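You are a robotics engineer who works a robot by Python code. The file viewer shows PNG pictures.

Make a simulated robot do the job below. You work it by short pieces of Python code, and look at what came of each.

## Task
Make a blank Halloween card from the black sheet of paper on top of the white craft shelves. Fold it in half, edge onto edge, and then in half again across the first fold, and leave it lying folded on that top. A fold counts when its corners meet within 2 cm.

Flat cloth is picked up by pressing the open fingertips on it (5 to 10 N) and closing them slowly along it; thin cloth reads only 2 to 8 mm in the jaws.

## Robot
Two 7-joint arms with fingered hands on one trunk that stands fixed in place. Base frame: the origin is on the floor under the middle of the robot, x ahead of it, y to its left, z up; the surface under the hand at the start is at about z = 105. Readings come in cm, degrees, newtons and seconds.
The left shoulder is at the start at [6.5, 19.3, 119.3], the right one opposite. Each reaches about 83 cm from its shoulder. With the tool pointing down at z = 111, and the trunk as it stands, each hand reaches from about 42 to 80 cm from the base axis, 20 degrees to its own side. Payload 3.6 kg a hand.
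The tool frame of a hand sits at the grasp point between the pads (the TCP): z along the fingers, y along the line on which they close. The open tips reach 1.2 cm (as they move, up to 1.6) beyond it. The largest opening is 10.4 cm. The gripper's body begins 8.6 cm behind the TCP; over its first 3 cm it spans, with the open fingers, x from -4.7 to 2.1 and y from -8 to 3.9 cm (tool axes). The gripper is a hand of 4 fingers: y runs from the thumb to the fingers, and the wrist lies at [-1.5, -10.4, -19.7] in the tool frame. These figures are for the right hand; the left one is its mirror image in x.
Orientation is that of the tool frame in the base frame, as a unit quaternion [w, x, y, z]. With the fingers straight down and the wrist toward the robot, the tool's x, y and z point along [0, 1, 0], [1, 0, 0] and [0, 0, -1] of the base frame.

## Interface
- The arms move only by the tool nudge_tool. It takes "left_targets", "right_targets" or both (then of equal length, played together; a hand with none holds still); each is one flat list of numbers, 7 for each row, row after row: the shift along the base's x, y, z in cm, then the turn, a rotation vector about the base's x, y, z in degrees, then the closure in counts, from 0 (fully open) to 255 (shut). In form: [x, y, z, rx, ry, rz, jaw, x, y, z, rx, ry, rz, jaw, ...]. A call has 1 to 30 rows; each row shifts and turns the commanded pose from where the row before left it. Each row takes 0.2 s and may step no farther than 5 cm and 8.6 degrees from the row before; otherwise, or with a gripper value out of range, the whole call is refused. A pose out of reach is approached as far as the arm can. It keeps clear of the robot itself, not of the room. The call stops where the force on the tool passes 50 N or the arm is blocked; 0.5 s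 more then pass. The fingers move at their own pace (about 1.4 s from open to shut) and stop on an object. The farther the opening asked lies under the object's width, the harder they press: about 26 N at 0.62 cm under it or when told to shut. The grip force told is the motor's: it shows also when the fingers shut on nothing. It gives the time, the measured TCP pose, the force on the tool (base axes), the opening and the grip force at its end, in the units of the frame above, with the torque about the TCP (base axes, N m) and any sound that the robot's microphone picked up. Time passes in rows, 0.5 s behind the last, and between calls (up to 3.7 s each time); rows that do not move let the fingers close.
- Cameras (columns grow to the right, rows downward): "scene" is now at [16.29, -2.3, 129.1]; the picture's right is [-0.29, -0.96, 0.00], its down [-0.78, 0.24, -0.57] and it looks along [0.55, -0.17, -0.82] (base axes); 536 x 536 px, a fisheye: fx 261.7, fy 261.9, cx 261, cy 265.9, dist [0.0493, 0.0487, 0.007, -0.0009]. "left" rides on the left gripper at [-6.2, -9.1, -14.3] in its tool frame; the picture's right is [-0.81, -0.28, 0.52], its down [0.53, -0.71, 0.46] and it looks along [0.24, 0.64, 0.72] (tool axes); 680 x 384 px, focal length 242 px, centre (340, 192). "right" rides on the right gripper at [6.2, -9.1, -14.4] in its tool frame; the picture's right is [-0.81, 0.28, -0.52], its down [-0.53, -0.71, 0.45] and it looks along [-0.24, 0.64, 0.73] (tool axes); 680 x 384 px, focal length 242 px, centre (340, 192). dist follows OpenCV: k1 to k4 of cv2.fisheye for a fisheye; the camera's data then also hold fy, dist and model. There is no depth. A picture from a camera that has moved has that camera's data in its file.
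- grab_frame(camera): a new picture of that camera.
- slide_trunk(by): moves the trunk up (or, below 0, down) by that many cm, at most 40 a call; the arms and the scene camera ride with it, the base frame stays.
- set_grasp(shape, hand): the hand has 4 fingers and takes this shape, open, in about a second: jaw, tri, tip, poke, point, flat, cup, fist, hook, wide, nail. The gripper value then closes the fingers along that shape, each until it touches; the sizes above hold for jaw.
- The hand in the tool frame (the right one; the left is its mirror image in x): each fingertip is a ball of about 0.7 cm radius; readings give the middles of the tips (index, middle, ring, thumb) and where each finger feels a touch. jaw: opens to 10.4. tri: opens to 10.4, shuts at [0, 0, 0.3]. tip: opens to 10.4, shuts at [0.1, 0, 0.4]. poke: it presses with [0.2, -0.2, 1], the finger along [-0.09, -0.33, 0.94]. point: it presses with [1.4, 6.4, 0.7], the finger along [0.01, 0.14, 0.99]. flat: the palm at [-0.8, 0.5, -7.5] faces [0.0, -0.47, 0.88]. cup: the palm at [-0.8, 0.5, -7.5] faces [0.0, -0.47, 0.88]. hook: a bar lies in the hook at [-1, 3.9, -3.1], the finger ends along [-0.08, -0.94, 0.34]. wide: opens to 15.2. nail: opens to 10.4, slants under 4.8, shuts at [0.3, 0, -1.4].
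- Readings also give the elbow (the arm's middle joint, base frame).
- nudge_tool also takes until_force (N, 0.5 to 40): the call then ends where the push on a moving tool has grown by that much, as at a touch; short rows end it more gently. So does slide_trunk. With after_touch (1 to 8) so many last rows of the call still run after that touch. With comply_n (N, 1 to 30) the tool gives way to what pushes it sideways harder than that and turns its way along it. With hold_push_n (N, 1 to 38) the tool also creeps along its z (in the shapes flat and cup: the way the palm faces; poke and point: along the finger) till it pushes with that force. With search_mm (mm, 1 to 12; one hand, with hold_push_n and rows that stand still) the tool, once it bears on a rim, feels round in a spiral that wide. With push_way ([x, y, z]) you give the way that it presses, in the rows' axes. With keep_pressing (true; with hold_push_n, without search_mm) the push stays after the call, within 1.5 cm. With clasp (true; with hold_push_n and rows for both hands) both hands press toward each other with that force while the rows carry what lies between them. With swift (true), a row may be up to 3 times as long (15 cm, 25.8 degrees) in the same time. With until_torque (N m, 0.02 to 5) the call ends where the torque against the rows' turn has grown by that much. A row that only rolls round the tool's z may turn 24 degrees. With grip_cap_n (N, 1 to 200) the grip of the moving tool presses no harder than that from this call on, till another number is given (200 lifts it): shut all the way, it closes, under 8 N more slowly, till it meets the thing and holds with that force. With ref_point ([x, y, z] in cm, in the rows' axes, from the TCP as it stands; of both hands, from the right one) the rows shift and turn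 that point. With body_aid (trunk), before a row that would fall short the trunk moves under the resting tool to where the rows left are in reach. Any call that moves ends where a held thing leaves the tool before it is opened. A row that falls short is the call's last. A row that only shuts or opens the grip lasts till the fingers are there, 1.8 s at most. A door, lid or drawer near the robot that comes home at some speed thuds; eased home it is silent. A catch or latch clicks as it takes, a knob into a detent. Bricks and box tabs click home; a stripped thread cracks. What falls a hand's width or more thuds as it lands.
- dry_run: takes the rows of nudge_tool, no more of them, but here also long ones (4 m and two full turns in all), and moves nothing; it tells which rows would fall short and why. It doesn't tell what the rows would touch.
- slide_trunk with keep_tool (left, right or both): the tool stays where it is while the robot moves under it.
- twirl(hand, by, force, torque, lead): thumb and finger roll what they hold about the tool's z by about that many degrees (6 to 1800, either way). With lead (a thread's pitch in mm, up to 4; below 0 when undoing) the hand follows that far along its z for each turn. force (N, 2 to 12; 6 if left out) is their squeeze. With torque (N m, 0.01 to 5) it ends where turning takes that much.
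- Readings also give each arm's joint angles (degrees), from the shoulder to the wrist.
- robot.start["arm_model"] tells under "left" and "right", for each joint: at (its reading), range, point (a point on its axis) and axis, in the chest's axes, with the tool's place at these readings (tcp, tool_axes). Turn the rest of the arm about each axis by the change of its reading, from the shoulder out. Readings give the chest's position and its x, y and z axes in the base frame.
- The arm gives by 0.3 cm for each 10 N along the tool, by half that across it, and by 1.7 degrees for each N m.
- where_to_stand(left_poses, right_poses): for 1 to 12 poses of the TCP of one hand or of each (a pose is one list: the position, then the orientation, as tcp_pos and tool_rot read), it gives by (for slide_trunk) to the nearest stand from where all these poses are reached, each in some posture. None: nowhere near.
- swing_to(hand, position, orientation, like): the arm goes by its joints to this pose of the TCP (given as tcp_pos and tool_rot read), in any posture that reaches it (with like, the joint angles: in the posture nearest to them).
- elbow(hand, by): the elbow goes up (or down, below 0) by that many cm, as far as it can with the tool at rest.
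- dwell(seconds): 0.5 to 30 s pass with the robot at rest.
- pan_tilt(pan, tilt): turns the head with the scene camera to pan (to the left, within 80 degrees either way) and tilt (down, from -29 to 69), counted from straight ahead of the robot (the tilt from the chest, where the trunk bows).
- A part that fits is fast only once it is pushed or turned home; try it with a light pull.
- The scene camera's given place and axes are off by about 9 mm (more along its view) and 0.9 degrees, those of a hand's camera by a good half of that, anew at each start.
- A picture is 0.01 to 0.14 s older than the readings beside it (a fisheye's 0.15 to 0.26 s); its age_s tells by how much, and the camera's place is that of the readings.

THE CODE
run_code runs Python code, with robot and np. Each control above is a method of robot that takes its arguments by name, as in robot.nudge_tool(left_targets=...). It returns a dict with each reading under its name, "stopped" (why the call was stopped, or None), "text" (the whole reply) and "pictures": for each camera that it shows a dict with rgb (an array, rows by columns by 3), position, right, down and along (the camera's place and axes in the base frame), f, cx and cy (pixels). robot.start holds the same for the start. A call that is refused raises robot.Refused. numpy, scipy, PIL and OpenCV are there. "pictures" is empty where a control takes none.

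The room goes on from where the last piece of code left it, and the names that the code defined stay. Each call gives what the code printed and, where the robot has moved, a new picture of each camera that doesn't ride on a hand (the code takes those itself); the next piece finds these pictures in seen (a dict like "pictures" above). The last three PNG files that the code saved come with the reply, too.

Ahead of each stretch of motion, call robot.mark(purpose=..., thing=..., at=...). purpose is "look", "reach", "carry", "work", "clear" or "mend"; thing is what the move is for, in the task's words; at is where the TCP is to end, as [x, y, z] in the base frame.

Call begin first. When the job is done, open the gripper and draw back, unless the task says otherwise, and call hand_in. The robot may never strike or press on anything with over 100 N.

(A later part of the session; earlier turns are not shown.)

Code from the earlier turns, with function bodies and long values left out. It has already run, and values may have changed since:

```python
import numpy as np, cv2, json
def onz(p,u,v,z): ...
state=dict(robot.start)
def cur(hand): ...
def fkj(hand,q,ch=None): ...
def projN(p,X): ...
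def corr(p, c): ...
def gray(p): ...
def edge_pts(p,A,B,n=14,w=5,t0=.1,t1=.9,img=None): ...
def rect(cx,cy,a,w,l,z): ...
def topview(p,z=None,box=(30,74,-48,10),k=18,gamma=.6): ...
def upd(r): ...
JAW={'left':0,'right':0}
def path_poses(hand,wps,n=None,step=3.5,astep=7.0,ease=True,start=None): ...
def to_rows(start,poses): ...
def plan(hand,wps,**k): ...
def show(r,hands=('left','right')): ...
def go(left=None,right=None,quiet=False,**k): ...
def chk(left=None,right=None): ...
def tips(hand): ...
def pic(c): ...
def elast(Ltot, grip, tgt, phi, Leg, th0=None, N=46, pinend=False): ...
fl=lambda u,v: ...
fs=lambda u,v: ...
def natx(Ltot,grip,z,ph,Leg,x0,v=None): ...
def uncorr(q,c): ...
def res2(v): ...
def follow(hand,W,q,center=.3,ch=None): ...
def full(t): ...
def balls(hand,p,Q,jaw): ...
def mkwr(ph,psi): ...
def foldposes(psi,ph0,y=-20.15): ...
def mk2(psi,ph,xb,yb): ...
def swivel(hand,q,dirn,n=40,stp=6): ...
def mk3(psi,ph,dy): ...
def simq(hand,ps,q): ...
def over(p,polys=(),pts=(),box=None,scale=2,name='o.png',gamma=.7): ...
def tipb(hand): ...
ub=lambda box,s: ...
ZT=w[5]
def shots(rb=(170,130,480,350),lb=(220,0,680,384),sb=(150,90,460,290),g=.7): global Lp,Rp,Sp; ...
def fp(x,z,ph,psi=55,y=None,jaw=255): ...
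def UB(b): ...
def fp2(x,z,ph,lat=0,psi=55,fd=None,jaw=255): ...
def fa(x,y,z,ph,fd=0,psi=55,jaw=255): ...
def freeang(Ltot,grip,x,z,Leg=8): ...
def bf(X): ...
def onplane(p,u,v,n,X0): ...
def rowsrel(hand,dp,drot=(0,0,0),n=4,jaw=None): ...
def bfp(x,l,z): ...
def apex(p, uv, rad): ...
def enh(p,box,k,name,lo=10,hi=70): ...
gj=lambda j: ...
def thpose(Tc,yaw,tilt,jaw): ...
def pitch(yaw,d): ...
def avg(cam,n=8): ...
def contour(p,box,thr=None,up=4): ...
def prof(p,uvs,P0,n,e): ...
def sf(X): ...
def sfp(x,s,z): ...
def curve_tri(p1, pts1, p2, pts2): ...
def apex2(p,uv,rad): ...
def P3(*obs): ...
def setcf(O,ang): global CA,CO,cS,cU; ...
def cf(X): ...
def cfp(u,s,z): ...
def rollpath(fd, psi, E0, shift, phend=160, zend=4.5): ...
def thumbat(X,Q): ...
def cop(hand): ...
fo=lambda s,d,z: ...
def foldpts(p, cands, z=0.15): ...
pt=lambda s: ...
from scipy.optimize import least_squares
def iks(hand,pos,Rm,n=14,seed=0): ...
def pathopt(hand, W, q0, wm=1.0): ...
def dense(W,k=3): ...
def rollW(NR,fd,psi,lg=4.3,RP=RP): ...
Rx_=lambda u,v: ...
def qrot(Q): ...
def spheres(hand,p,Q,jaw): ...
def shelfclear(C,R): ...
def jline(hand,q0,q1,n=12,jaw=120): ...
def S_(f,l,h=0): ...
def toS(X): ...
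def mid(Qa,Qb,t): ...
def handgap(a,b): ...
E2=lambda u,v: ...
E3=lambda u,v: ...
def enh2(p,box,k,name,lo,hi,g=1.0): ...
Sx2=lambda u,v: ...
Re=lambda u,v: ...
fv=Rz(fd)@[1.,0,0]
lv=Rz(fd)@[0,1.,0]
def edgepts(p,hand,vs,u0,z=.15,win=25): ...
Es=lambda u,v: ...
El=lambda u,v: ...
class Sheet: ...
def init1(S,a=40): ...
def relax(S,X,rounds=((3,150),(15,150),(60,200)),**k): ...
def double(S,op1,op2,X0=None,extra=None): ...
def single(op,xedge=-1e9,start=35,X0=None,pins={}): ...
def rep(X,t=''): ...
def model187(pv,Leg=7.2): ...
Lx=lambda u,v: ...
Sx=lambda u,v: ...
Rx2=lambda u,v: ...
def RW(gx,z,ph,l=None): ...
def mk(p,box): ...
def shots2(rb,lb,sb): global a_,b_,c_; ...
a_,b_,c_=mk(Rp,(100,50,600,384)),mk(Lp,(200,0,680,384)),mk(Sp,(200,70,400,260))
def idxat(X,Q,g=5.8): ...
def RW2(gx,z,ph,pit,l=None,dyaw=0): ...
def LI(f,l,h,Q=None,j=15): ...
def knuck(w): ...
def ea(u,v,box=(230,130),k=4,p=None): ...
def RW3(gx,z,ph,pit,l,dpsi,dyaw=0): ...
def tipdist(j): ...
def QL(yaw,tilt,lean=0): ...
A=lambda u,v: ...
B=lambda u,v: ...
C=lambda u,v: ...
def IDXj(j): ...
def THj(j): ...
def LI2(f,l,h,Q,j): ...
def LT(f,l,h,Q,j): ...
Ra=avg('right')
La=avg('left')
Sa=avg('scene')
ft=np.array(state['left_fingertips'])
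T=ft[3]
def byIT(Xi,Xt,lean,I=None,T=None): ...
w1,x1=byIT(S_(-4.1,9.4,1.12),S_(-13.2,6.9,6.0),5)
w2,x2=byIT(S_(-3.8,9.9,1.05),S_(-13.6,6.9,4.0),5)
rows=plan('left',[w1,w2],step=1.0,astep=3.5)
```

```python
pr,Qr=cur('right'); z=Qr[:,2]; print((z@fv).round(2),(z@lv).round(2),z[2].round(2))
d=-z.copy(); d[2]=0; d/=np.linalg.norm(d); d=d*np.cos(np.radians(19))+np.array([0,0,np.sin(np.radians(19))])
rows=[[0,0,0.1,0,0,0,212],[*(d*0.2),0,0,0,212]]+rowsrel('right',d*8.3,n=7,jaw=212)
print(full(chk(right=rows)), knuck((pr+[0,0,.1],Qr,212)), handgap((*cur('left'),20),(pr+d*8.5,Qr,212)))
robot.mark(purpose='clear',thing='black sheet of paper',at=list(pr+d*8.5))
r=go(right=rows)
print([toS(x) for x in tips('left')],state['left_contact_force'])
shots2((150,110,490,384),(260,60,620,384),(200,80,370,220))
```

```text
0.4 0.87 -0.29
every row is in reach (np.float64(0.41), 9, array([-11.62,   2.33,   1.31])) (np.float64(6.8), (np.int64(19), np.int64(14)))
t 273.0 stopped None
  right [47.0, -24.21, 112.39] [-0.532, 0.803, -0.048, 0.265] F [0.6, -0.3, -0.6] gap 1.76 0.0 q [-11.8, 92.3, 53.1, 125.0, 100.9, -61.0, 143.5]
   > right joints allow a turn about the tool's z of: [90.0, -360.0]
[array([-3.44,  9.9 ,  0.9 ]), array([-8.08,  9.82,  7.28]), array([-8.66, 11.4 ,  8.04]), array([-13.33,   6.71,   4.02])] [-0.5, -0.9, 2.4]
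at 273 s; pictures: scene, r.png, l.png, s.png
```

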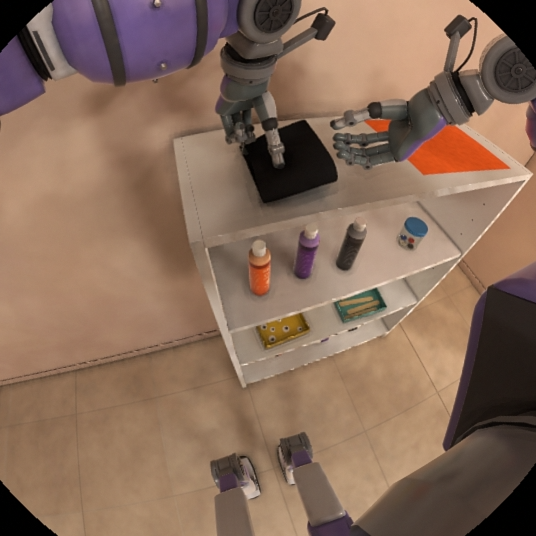

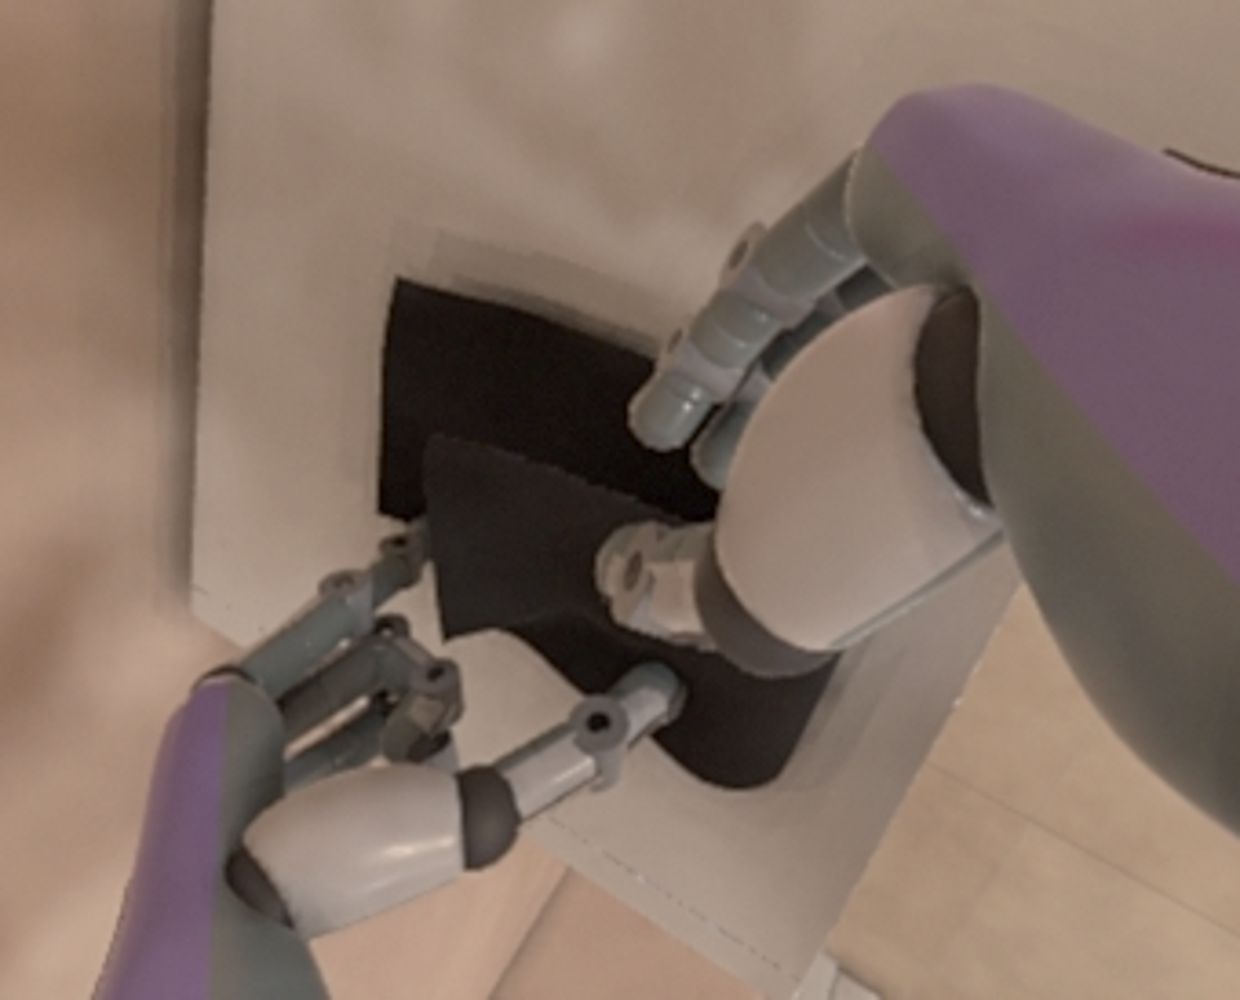

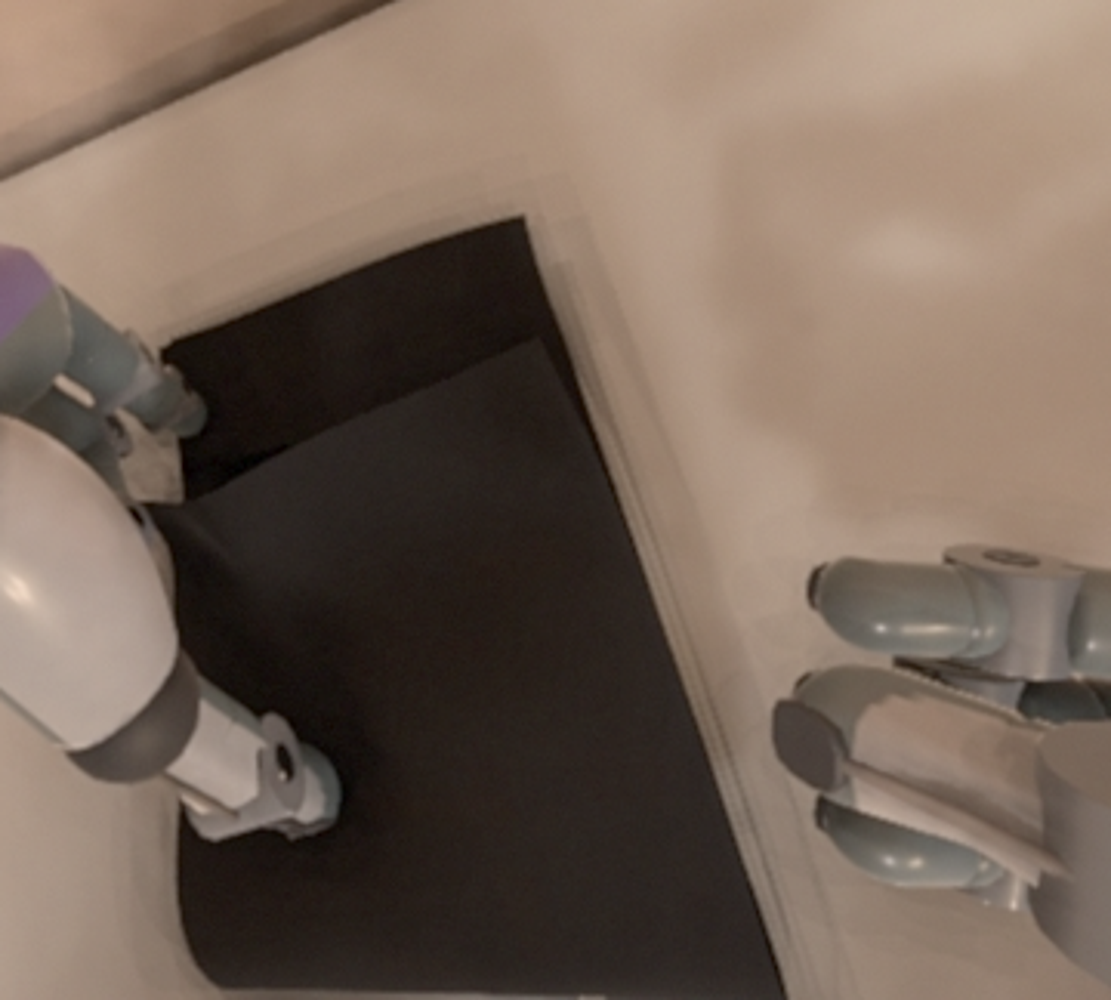

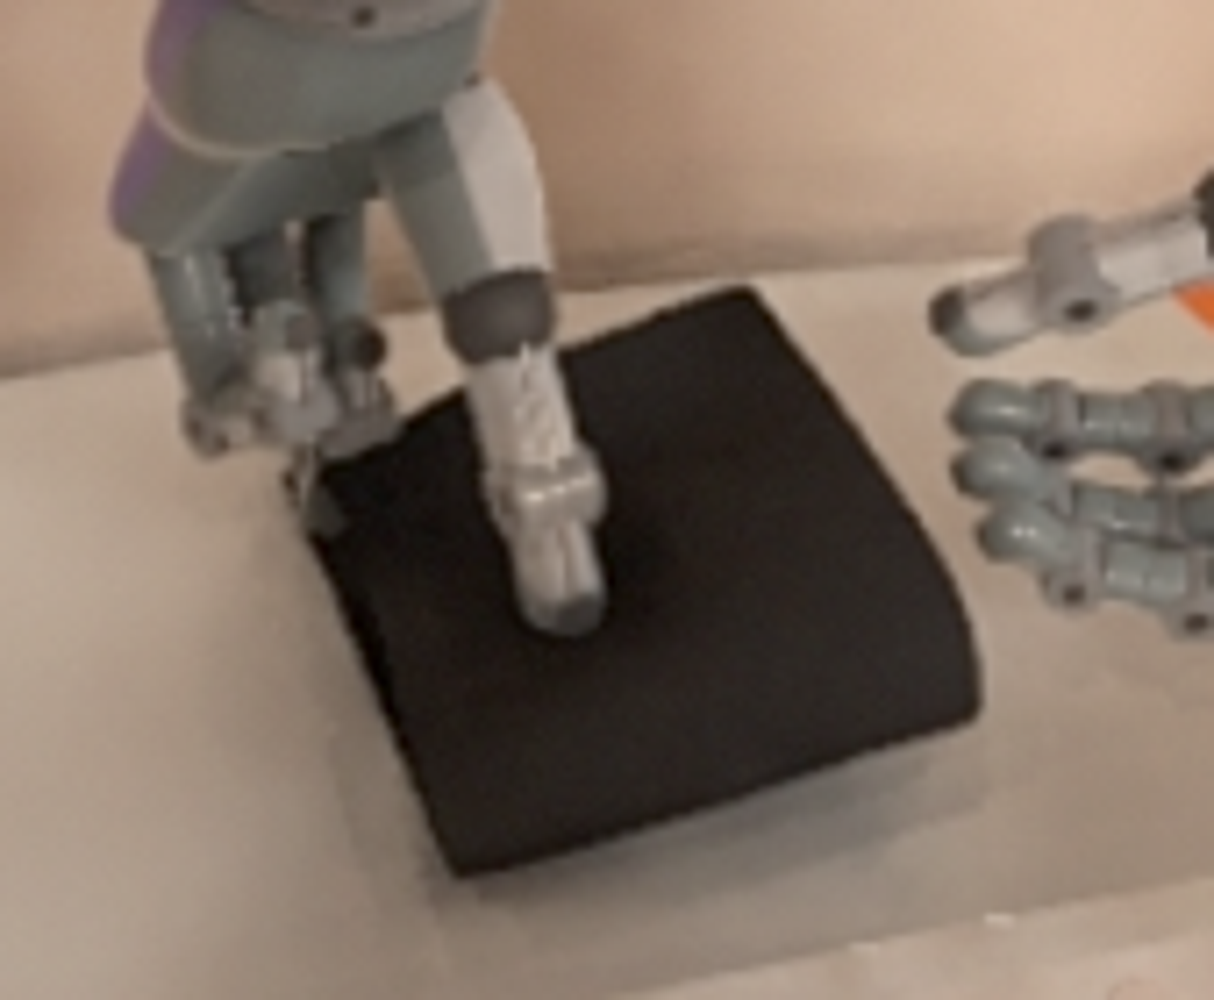

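```python
for nm,obs in [('flap NL',[a_(430,433),b_(540,337),c_(745,286)]),('NR',[a_(398,276),b_(525,216)]),('FR',[a_(378,512),b_(163,347)]),('FL',[a_(442,642),b_(145,505)])]:
    X,e=P3(*obs); print(nm,toS(X),e)
for uv in [(378,512),(442,642),(495,630),(580,692),(660,740),(740,788),(790,750),(838,655)]: print(uv,[toS(onz(*a_(*uv),ZT+h)) for h in (0.3,1.5,3,4.5)])
for uv in [(163,347),(184,440),(186,500),(178,820),(185,940),(220,988),(600,450),(700,740),(785,995)]: print(uv,[toS(onz(*b_(*uv),ZT+h)) for h in (0.3,1.5,3,4.5)])
for uv in [(310,540),(380,700),(455,878),(980,715)]: print(uv,[toS(onz(*c_(*uv),ZT+h)) for h in (0.3,1.5,3,4.5)])
Ra=avg('right'); La=avg('left'); Sa=avg('scene')
enh2(Ra,(230,170,410,340),5,'r.png',5,80,.8); enh2(La,(290,120,530,384),4,'l.png',5,80,.8); enh2(Sa,(225,105,350,215),9,'s.png',5,80,.8)
```

```text
flap NL [-6.16  0.48  6.93] [0.04, 0.07, 0.04]
NR [-1.49 -0.29  2.97] [0.04, 0.04]
FR [-1.31 10.54  0.88] [0.01, 0.01]
FL [-7.03  9.65  4.47] [0.1, 0.1]
(378, 512) [array([-0.92, 11.2 ,  0.3 ]), array([-1.7 ,  9.85,  1.5 ]), array([-2.67,  8.15,  3.  ]), array([-3.65,  6.45,  4.5 ])]
(442, 642) [array([-4.99, 15.1 ,  0.3 ]), array([-5.55, 13.53,  1.5 ]), array([-6.25, 11.57,  3.  ]), array([-6.94,  9.61,  4.5 ])]
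(495, 630) [array([-6.87, 12.92,  0.3 ]), array([-7.32, 11.47,  1.5 ]), array([-7.89,  9.65,  3.  ]), array([-8.46,  7.84,  4.5 ])]
(580, 692) [array([-10.7,  13.1,   0.3]), array([-10.95,  11.64,   1.5 ]), array([-11.25,   9.81,   3.  ]), array([-11.56,   7.99,   4.5 ])]
(660, 740) [array([-13.98,  12.83,   0.3 ]), array([-14.05,  11.38,   1.5 ]), array([-14.13,   9.58,   3.  ]), array([-14.21,   7.77,   4.5 ])]
(740, 788) [array([-17.08,  12.58,   0.3 ]), array([-16.97,  11.14,   1.5 ]), array([-16.84,   9.35,   3.  ]), array([-16.71,   7.56,   4.5 ])]
(790, 750) [array([-17.81,   9.82,   0.3 ]), array([-17.67,   8.54,   1.5 ]), array([-17.49,   6.94,   3.  ]), array([-17.31,   5.34,   4.5 ])]
(838, 655) [array([-17.57,   5.43,   0.3 ]), array([-17.44,   4.39,   1.5 ]), array([-17.27,   3.09,   3.  ]), array([-17.11,   1.79,   4.5 ])]
(163, 347) [array([-1.02, 10.81,  0.3 ]), array([-1.64, 10.26,  1.5 ]), array([-2.42,  9.56,  3.  ]), array([-3.21,  8.87,  4.5 ])]
(184, 440) [array([-4.26, 10.36,  0.3 ]), array([-4.69,  9.83,  1.5 ]), array([-5.23,  9.17,  3.  ]), array([-5.76,  8.51,  4.5 ])]
(186, 500) [array([-6.12, 10.45,  0.3 ]), array([-6.43,  9.92,  1.5 ]), array([-6.83,  9.25,  3.  ]), array([-7.22,  8.59,  4.5 ])]
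(178, 820) [array([-14.51,  11.44,   0.3 ]), array([-14.32,  10.84,   1.5 ]), array([-14.08,  10.1 ,   3.  ]), array([-13.84,   9.36,   4.5 ])]
(185, 940) [array([-17.17,  11.47,   0.3 ]), array([-16.82,  10.88,   1.5 ]), array([-16.38,  10.13,   3.  ]), array([-15.94,   9.39,   4.5 ])]
(220, 988) [array([-18.16,  10.63,   0.3 ]), array([-17.75,  10.08,   1.5 ]), array([-17.24,   9.4 ,   3.  ]), array([-16.72,   8.72,   4.5 ])]
(600, 450) [array([-6.94, -0.79,  0.3 ]), array([-7.2 , -0.65,  1.5 ]), array([-7.54, -0.46,  3.  ]), array([-7.87, -0.28,  4.5 ])]
(700, 740) [array([-13.58,  -1.13,   0.3 ]), array([-13.45,  -0.96,   1.5 ]), array([-13.28,  -0.75,   3.  ]), array([-13.11,  -0.55,   4.5 ])]
(785, 995) [array([-18.16,  -1.31,   0.3 ]), array([-17.75,  -1.13,   1.5 ]), array([-17.24,  -0.91,   3.  ]), array([-16.72,  -0.69,   4.5 ])]
(310, 540) [array([-4.2 , 10.41,  0.3 ]), array([-6.22, 10.7 ,  1.5 ]), array([-8.75, 11.06,  3.  ]), array([-11.28,  11.43,   4.5 ])]
(380, 700) [array([-11.34,  10.11,   0.3 ]), array([-13.01,  10.41,   1.5 ]), array([-15.1,  10.8,   3. ]), array([-17.19,  11.18,   4.5 ])]
(455, 878) [array([-17.57,   9.88,   0.3 ]), array([-18.93,  10.2 ,   1.5 ]), array([-20.63,  10.6 ,   3.  ]), array([-22.33,  10.99,   4.5 ])]
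(980, 715) [array([-14.42,  -2.84,   0.3 ]), array([-15.94,  -1.89,   1.5 ]), array([-17.83,  -0.7 ,   3.  ]), array([-19.73,   0.49,   4.5 ])]
at 274 s; pictures: r.png, l.png, s.png
```

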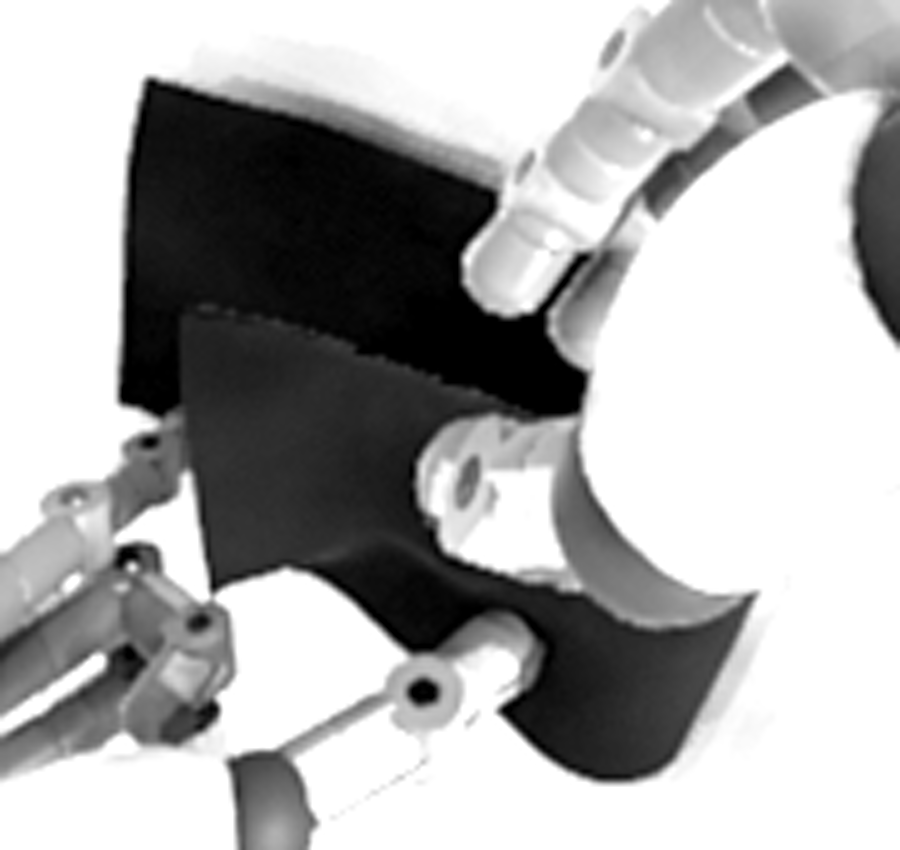

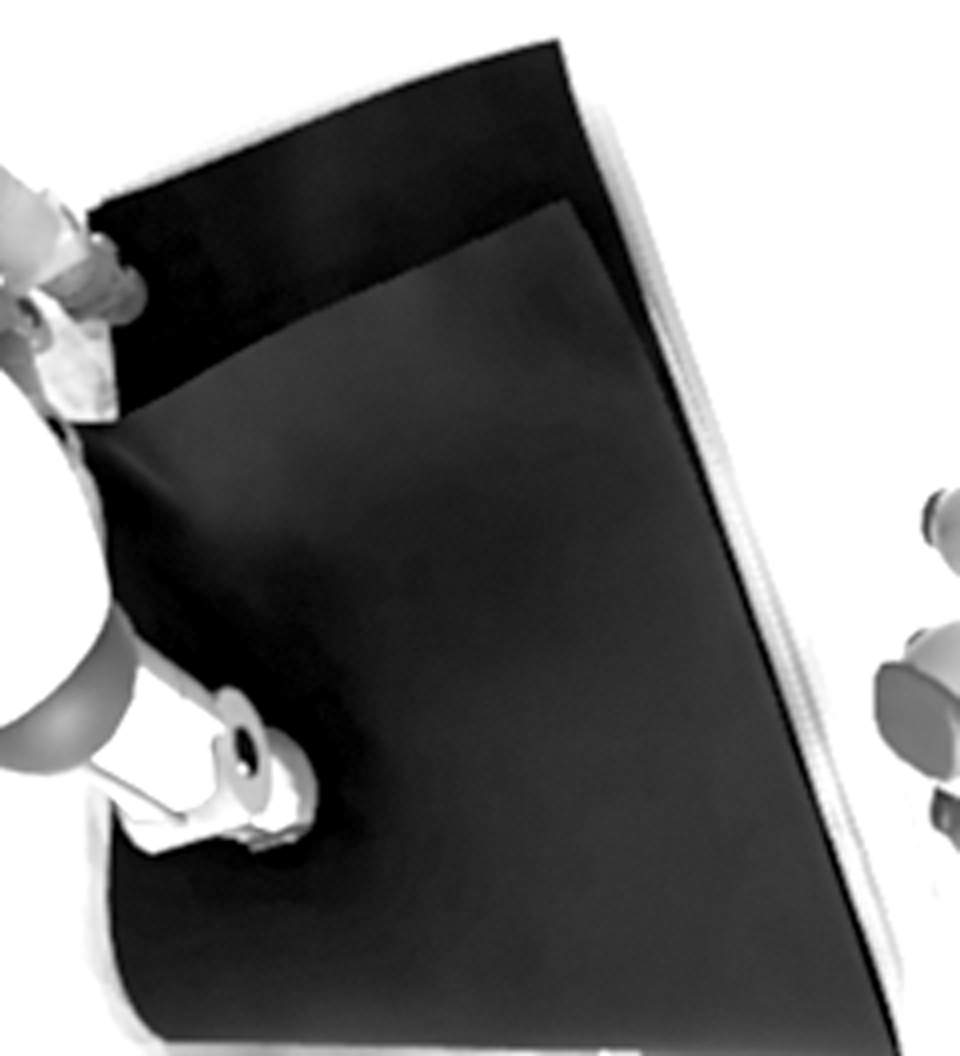

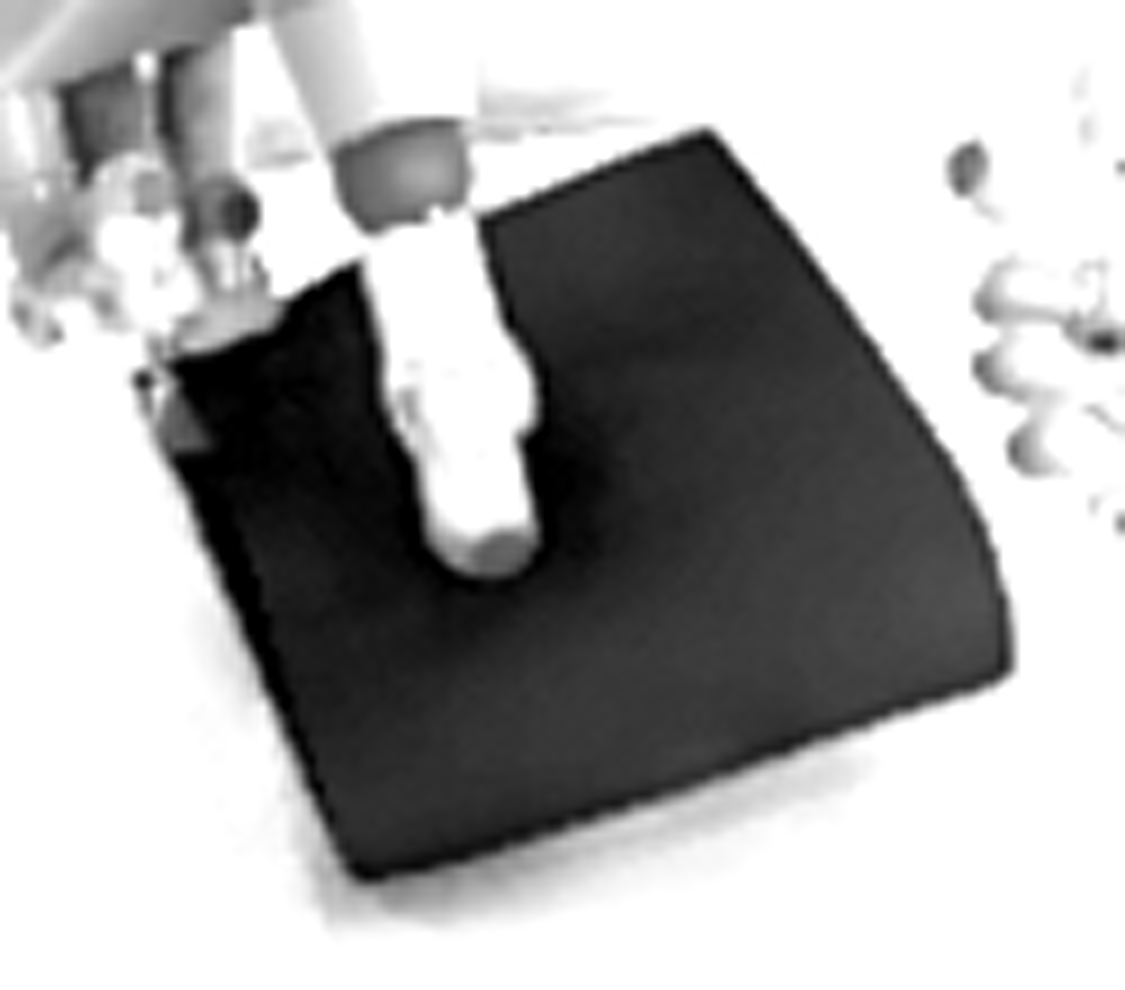

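```python
pl,Ql=cur('left'); T=np.array([0,-5.55,.29])
print(state['left_fingertips'])
Xt=pl+Ql@T; print(toS(Xt))
def LTh(f,l,h,Q,j=20): return (S_(f,l,h)-Q@T,Q,j)
wp=[LTh(-13.2,6.7,3.2,QL(12,-2,5)),LTh(-12.2,6.7,3.0,QL(8,12,5)),LTh(-8.7,6.75,3.0,QL(2,14,5))]
rows=plan('left',wp,step=1.0,astep=4.5); print(len(rows),full(chk(left=rows)))
for w in wp: print(toS(w[0]+w[1]@IDXj(20)),handgap(w,(*cur('right'),212)))
```

```text
[[-0.01, 5.65, 0.3], [0.89, -0.4, -4.68], [2.5, -0.69, -5.53], [-0.09, -5.2, 0.2]]
[-13.7    6.68   4.03]
13 every row is in reach
[-2.52  9.93  2.78] (np.float64(4.5), (np.int64(19), np.int64(14)))
[-1.6   9.35  5.28] (np.float64(3.3), (np.int64(19), np.int64(14)))
[2.03 8.3  5.66] (np.float64(3.3), (np.int64(19), np.int64(14)))
at 274 s; pictures: scene
```

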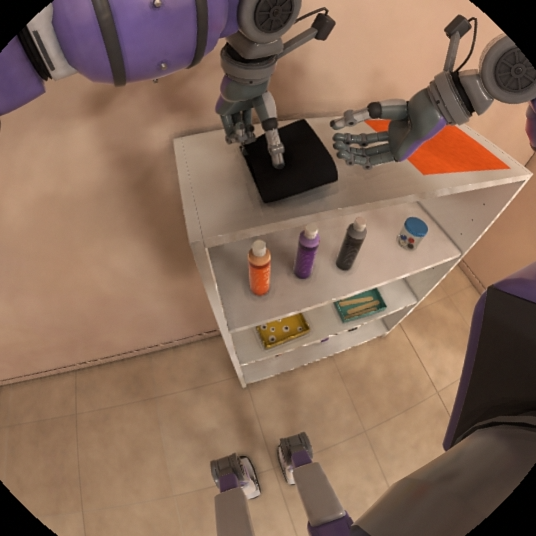

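```python
robot.mark(purpose='work',thing='black sheet of paper',at=list(wp[-1][0]))
r=go(left=rows)
print([toS(x) for x in tips('left')],state['left_fingertips'])
shots2((170,140,460,370),(260,80,600,384),(200,80,370,220))
```

```text
t 277.2 stopped None
  left [56.64, -14.57, 109.4] [0.115, 0.685, 0.718, 0.054] F [-0.5, 0.6, 1.6] gap 8.72 0.0 q [138.9, -1.3, -103.4, 86.6, -118.3, 75.5, -80.1]
   > left joints allow a turn about the tool's z of: [60.0, -50.0]
[array([1.79, 8.26, 5.62]), array([-5.18,  8.68,  8.98]), array([-5.87, 10.28,  9.59]), array([-8.48,  6.75,  3.22])] [[-0.07, 5.46, 0.31], [0.89, -0.4, -4.68], [2.5, -0.69, -5.53], [-0.09, -5.2, 0.2]]
at 277 s; pictures: scene, r.png, l.png, s.png
```

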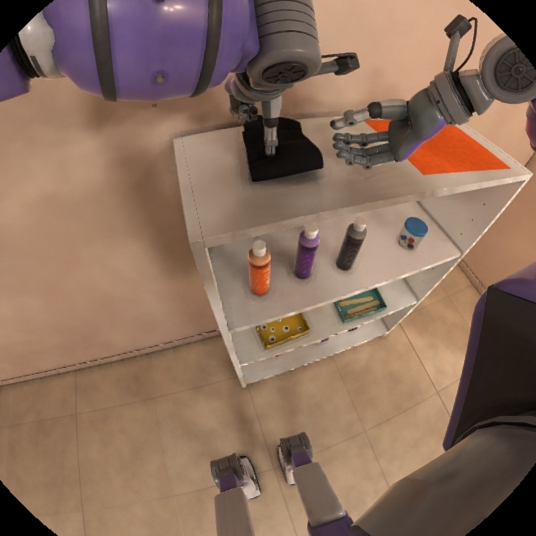

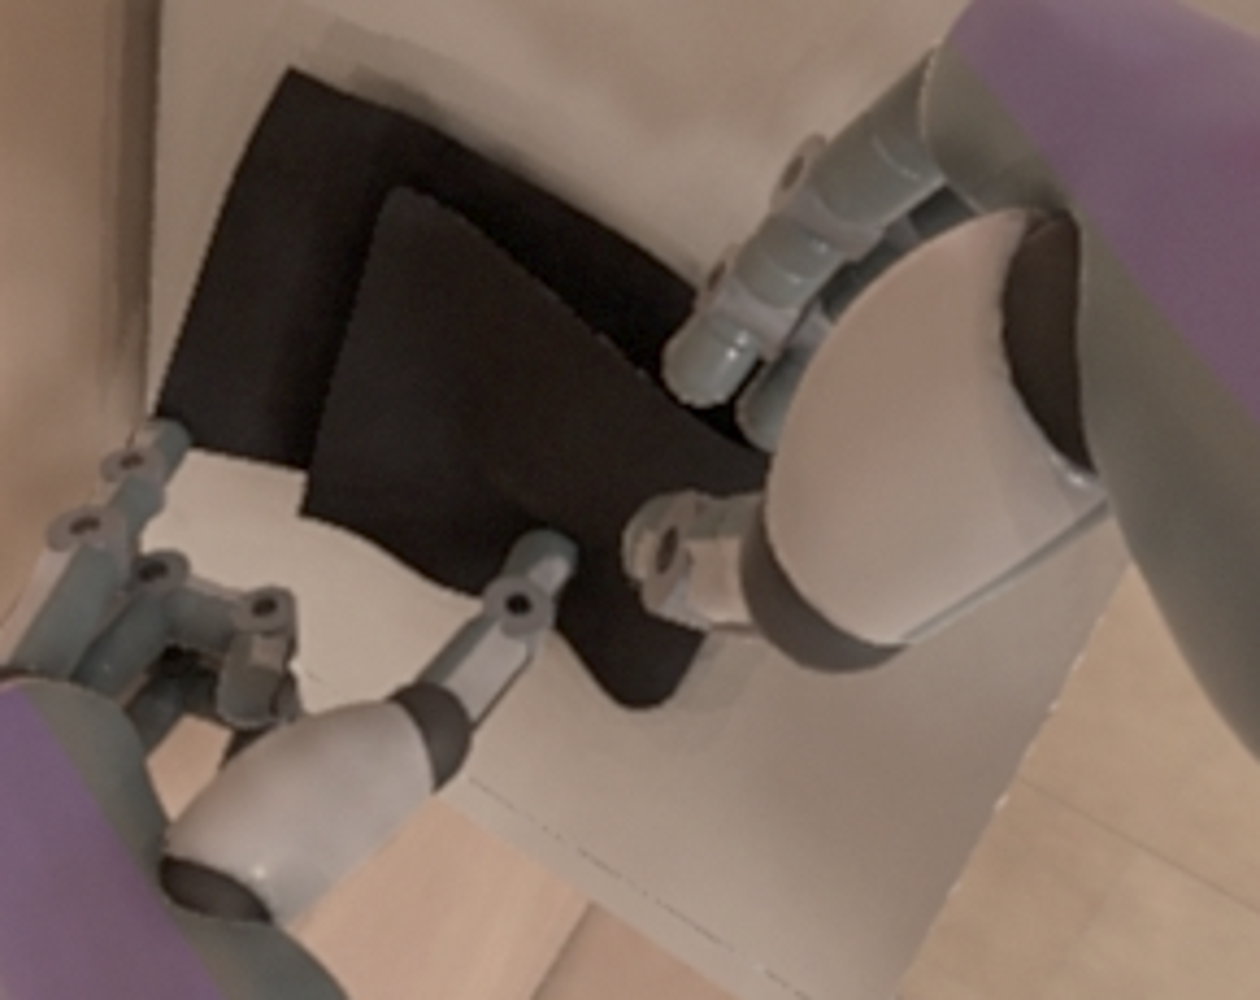

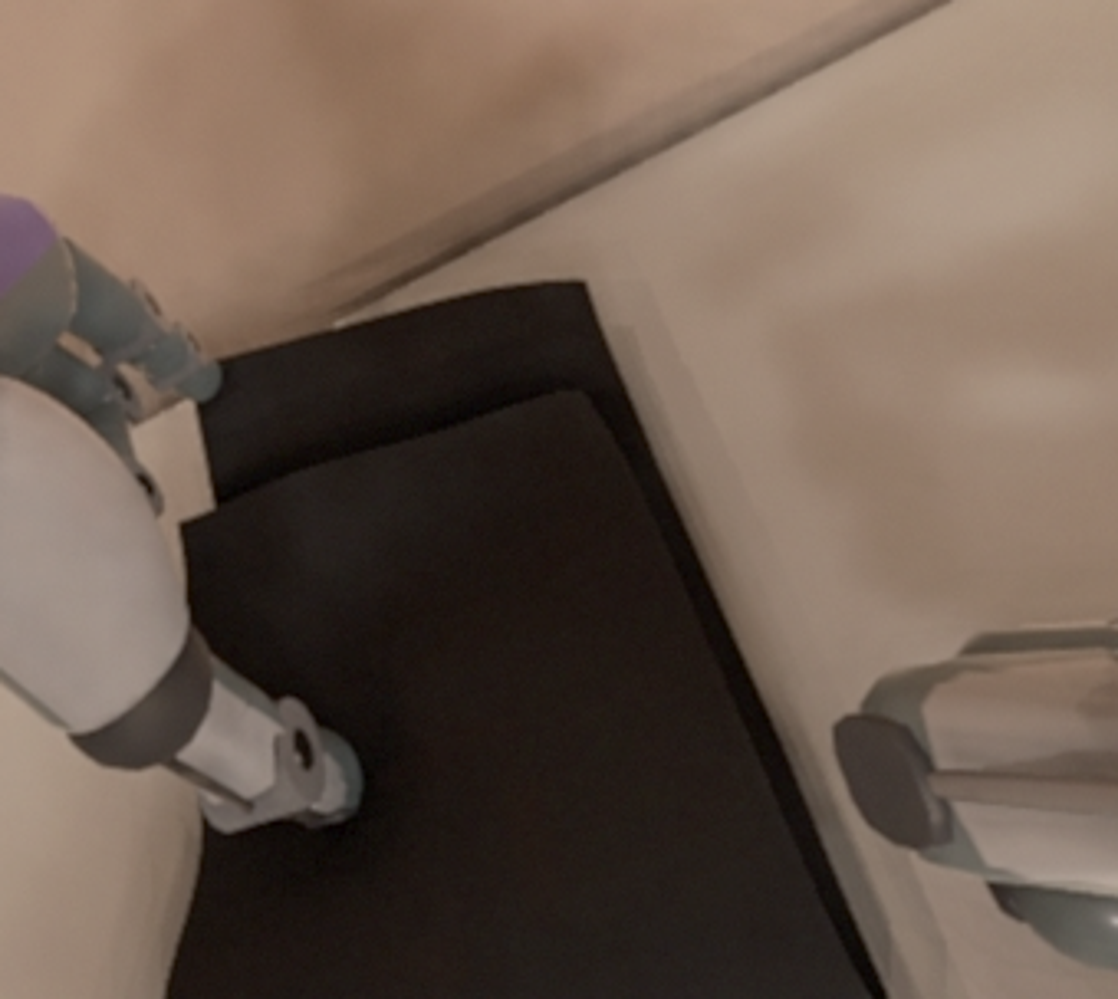

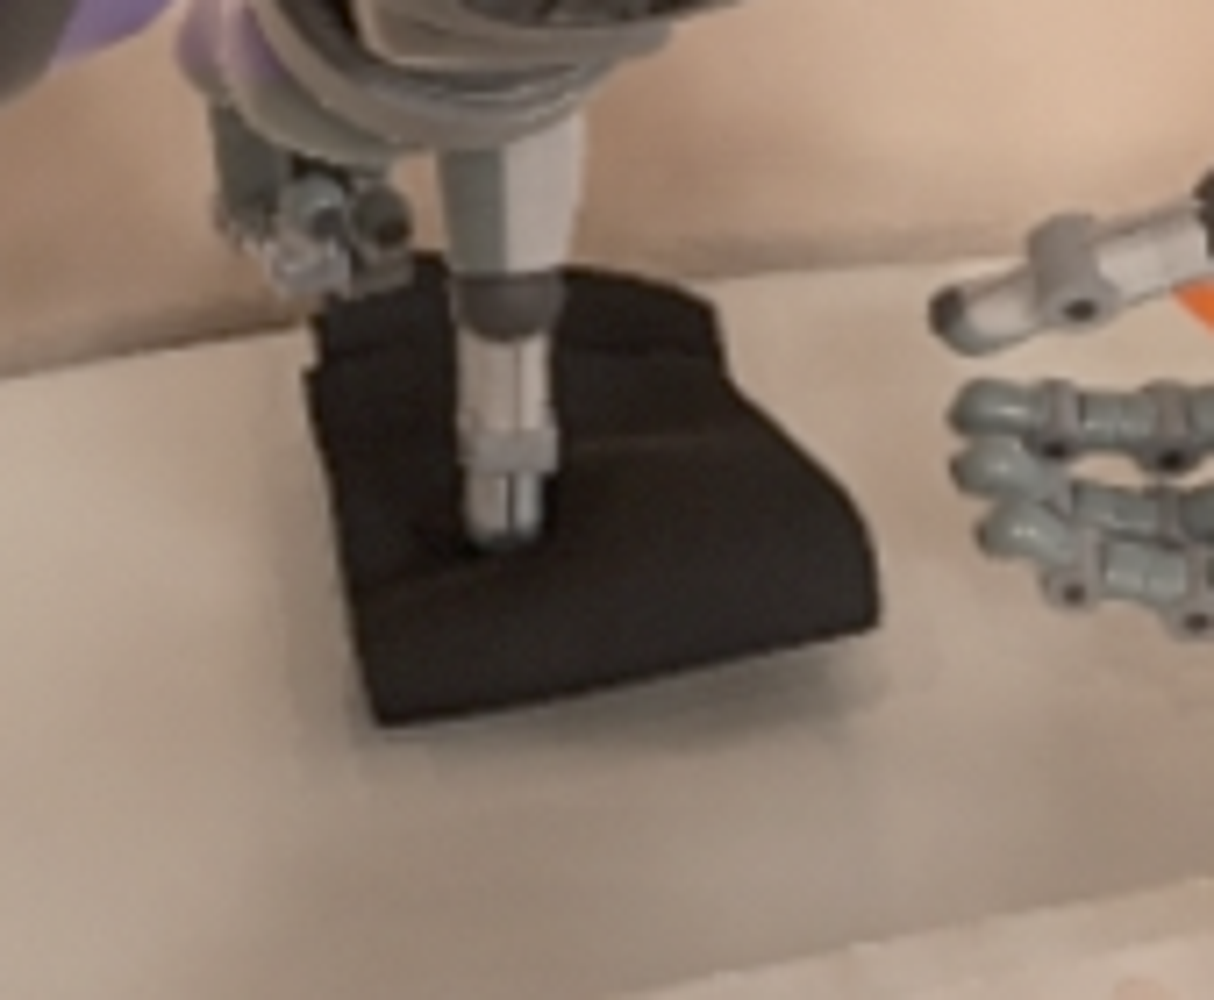

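```python
for nm,obs in [('flap NL',[a_(393,188),b_(580,390)]),('NR',[a_(290,66),b_(584,282)]),('FL',[a_(300,515),b_(180,523),c_(304,370)])]:
    X,e=P3(*obs); print(nm,toS(X),e)
for uv in [(157,415),(192,450),(305,470),(480,598),(560,635),(640,710),(703,635),(420,118),(695,290)]: print(uv,[toS(onz(*a_(*uv),ZT+h)) for h in (0.3,1.5,3,4.5)])
for uv in [(222,360),(197,405),(217,510),(200,850),(168,995),(700,560),(885,995)]: print(uv,[toS(onz(*b_(*uv),ZT+h)) for h in (0.3,1.5,3,4.5)])
for uv in [(312,316),(380,725),(878,625),(715,305)]: print(uv,[toS(onz(*c_(*uv),ZT+h)) for h in (0.3,1.5,3,4.5)])
Ra=avg('right'); La=avg('left'); Sa=avg('scene')
enh2(Ra,(190,140,370,320),5,'r.png',5,80,.8); enh2(La,(290,140,540,384),4,'l.png',5,80,.8); enh2(Sa,(225,100,340,195),10,'s.png',5,80,.8)
```

```text
flap NL [-1.52 -0.56  2.89] [0.02, 0.02]
NR [ 2.41 -1.94  2.55] [0.02, 0.02]
FL [-1.44  9.95  3.63] [0.05, 0.03, 0.08]
(157, 415) [array([ 7.61, 14.18,  0.3 ]), array([ 6.36, 12.66,  1.5 ]), array([ 4.8 , 10.77,  3.  ]), array([3.24, 8.87, 4.5 ])]
(192, 450) [array([ 5.9 , 14.63,  0.3 ]), array([ 4.74, 13.09,  1.5 ]), array([ 3.3 , 11.16,  3.  ]), array([1.86, 9.24, 4.5 ])]
(305, 470) [array([ 1.26, 12.35,  0.3 ]), array([ 0.36, 10.93,  1.5 ]), array([-0.76,  9.16,  3.  ]), array([-1.89,  7.39,  4.5 ])]
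(480, 598) [array([-5.93, 12.72,  0.3 ]), array([-6.44, 11.28,  1.5 ]), array([-7.07,  9.48,  3.  ]), array([-7.7 ,  7.69,  4.5 ])]
(560, 635) [array([-8.77, 12.1 ,  0.3 ]), array([-9.12, 10.7 ,  1.5 ]), array([-9.56,  8.94,  3.  ]), array([-9.99,  7.19,  4.5 ])]
(640, 710) [array([-11.91,  12.84,   0.3 ]), array([-12.08,  11.4 ,   1.5 ]), array([-12.31,   9.59,   3.  ]), array([-12.53,   7.79,   4.5 ])]
(703, 635) [array([-12.65,   8.94,   0.3 ]), array([-12.78,   7.71,   1.5 ]), array([-12.96,   6.17,   3.  ]), array([-13.13,   4.63,   4.5 ])]
(420, 118) [array([ 0.01, -1.15,  0.3 ]), array([-0.83, -1.83,  1.5 ]), array([-1.86, -2.68,  3.  ]), array([-2.9 , -3.53,  4.5 ])]
(695, 290) [array([-8.82, -0.66,  0.3 ]), array([-9.16, -1.37,  1.5 ]), array([-9.6 , -2.25,  3.  ]), array([-10.03,  -3.13,   4.5 ])]
(222, 360) [array([ 9.56, 10.74,  0.3 ]), array([ 7.81, 10.01,  1.5 ]), array([5.62, 9.09, 3.  ]), array([3.43, 8.18, 4.5 ])]
(197, 405) [array([ 7.52, 11.85,  0.3 ]), array([ 5.91, 11.04,  1.5 ]), array([ 3.9 , 10.02,  3.  ]), array([1.89, 9.01, 4.5 ])]
(217, 510) [array([ 1.88, 10.89,  0.3 ]), array([ 0.67, 10.15,  1.5 ]), array([-0.84,  9.22,  3.  ]), array([-2.36,  8.3 ,  4.5 ])]
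(200, 850) [array([-8.09, 11.25,  0.3 ]), array([-8.59, 10.48,  1.5 ]), array([-9.22,  9.52,  3.  ]), array([-9.86,  8.56,  4.5 ])]
(168, 995) [array([-10.67,  11.95,   0.3 ]), array([-10.99,  11.13,   1.5 ]), array([-11.4 ,  10.11,   3.  ]), array([-11.8 ,   9.09,   4.5 ])]
(700, 560) [array([-4.99, -1.29,  0.3 ]), array([-5.71, -1.18,  1.5 ]), array([-6.62, -1.03,  3.  ]), array([-7.52, -0.88,  4.5 ])]
(885, 995) [array([-12.42,  -0.59,   0.3 ]), array([-12.62,  -0.52,   1.5 ]), array([-12.87,  -0.44,   3.  ]), array([-13.12,  -0.35,   4.5 ])]
(312, 316) [array([9.  , 8.05, 0.3 ]), array([6.32, 8.46, 1.5 ]), array([2.97, 8.97, 3.  ]), array([-0.38,  9.49,  4.5 ])]
(380, 725) [array([-12.27,  10.29,   0.3 ]), array([-13.89,  10.59,   1.5 ]), array([-15.92,  10.96,   3.  ]), array([-17.95,  11.34,   4.5 ])]
(878, 625) [array([-10.64,  -1.91,   0.3 ]), array([-12.35,  -1.01,   1.5 ]), array([-14.48,   0.13,   3.  ]), array([-16.61,   1.26,   4.5 ])]
(715, 305) [array([ 7.3 , -4.04,  0.3 ]), array([ 4.7 , -3.03,  1.5 ]), array([ 1.46, -1.77,  3.  ]), array([-1.79, -0.5 ,  4.5 ])]
at 280 s; pictures: r.png, l.png, s.png
```

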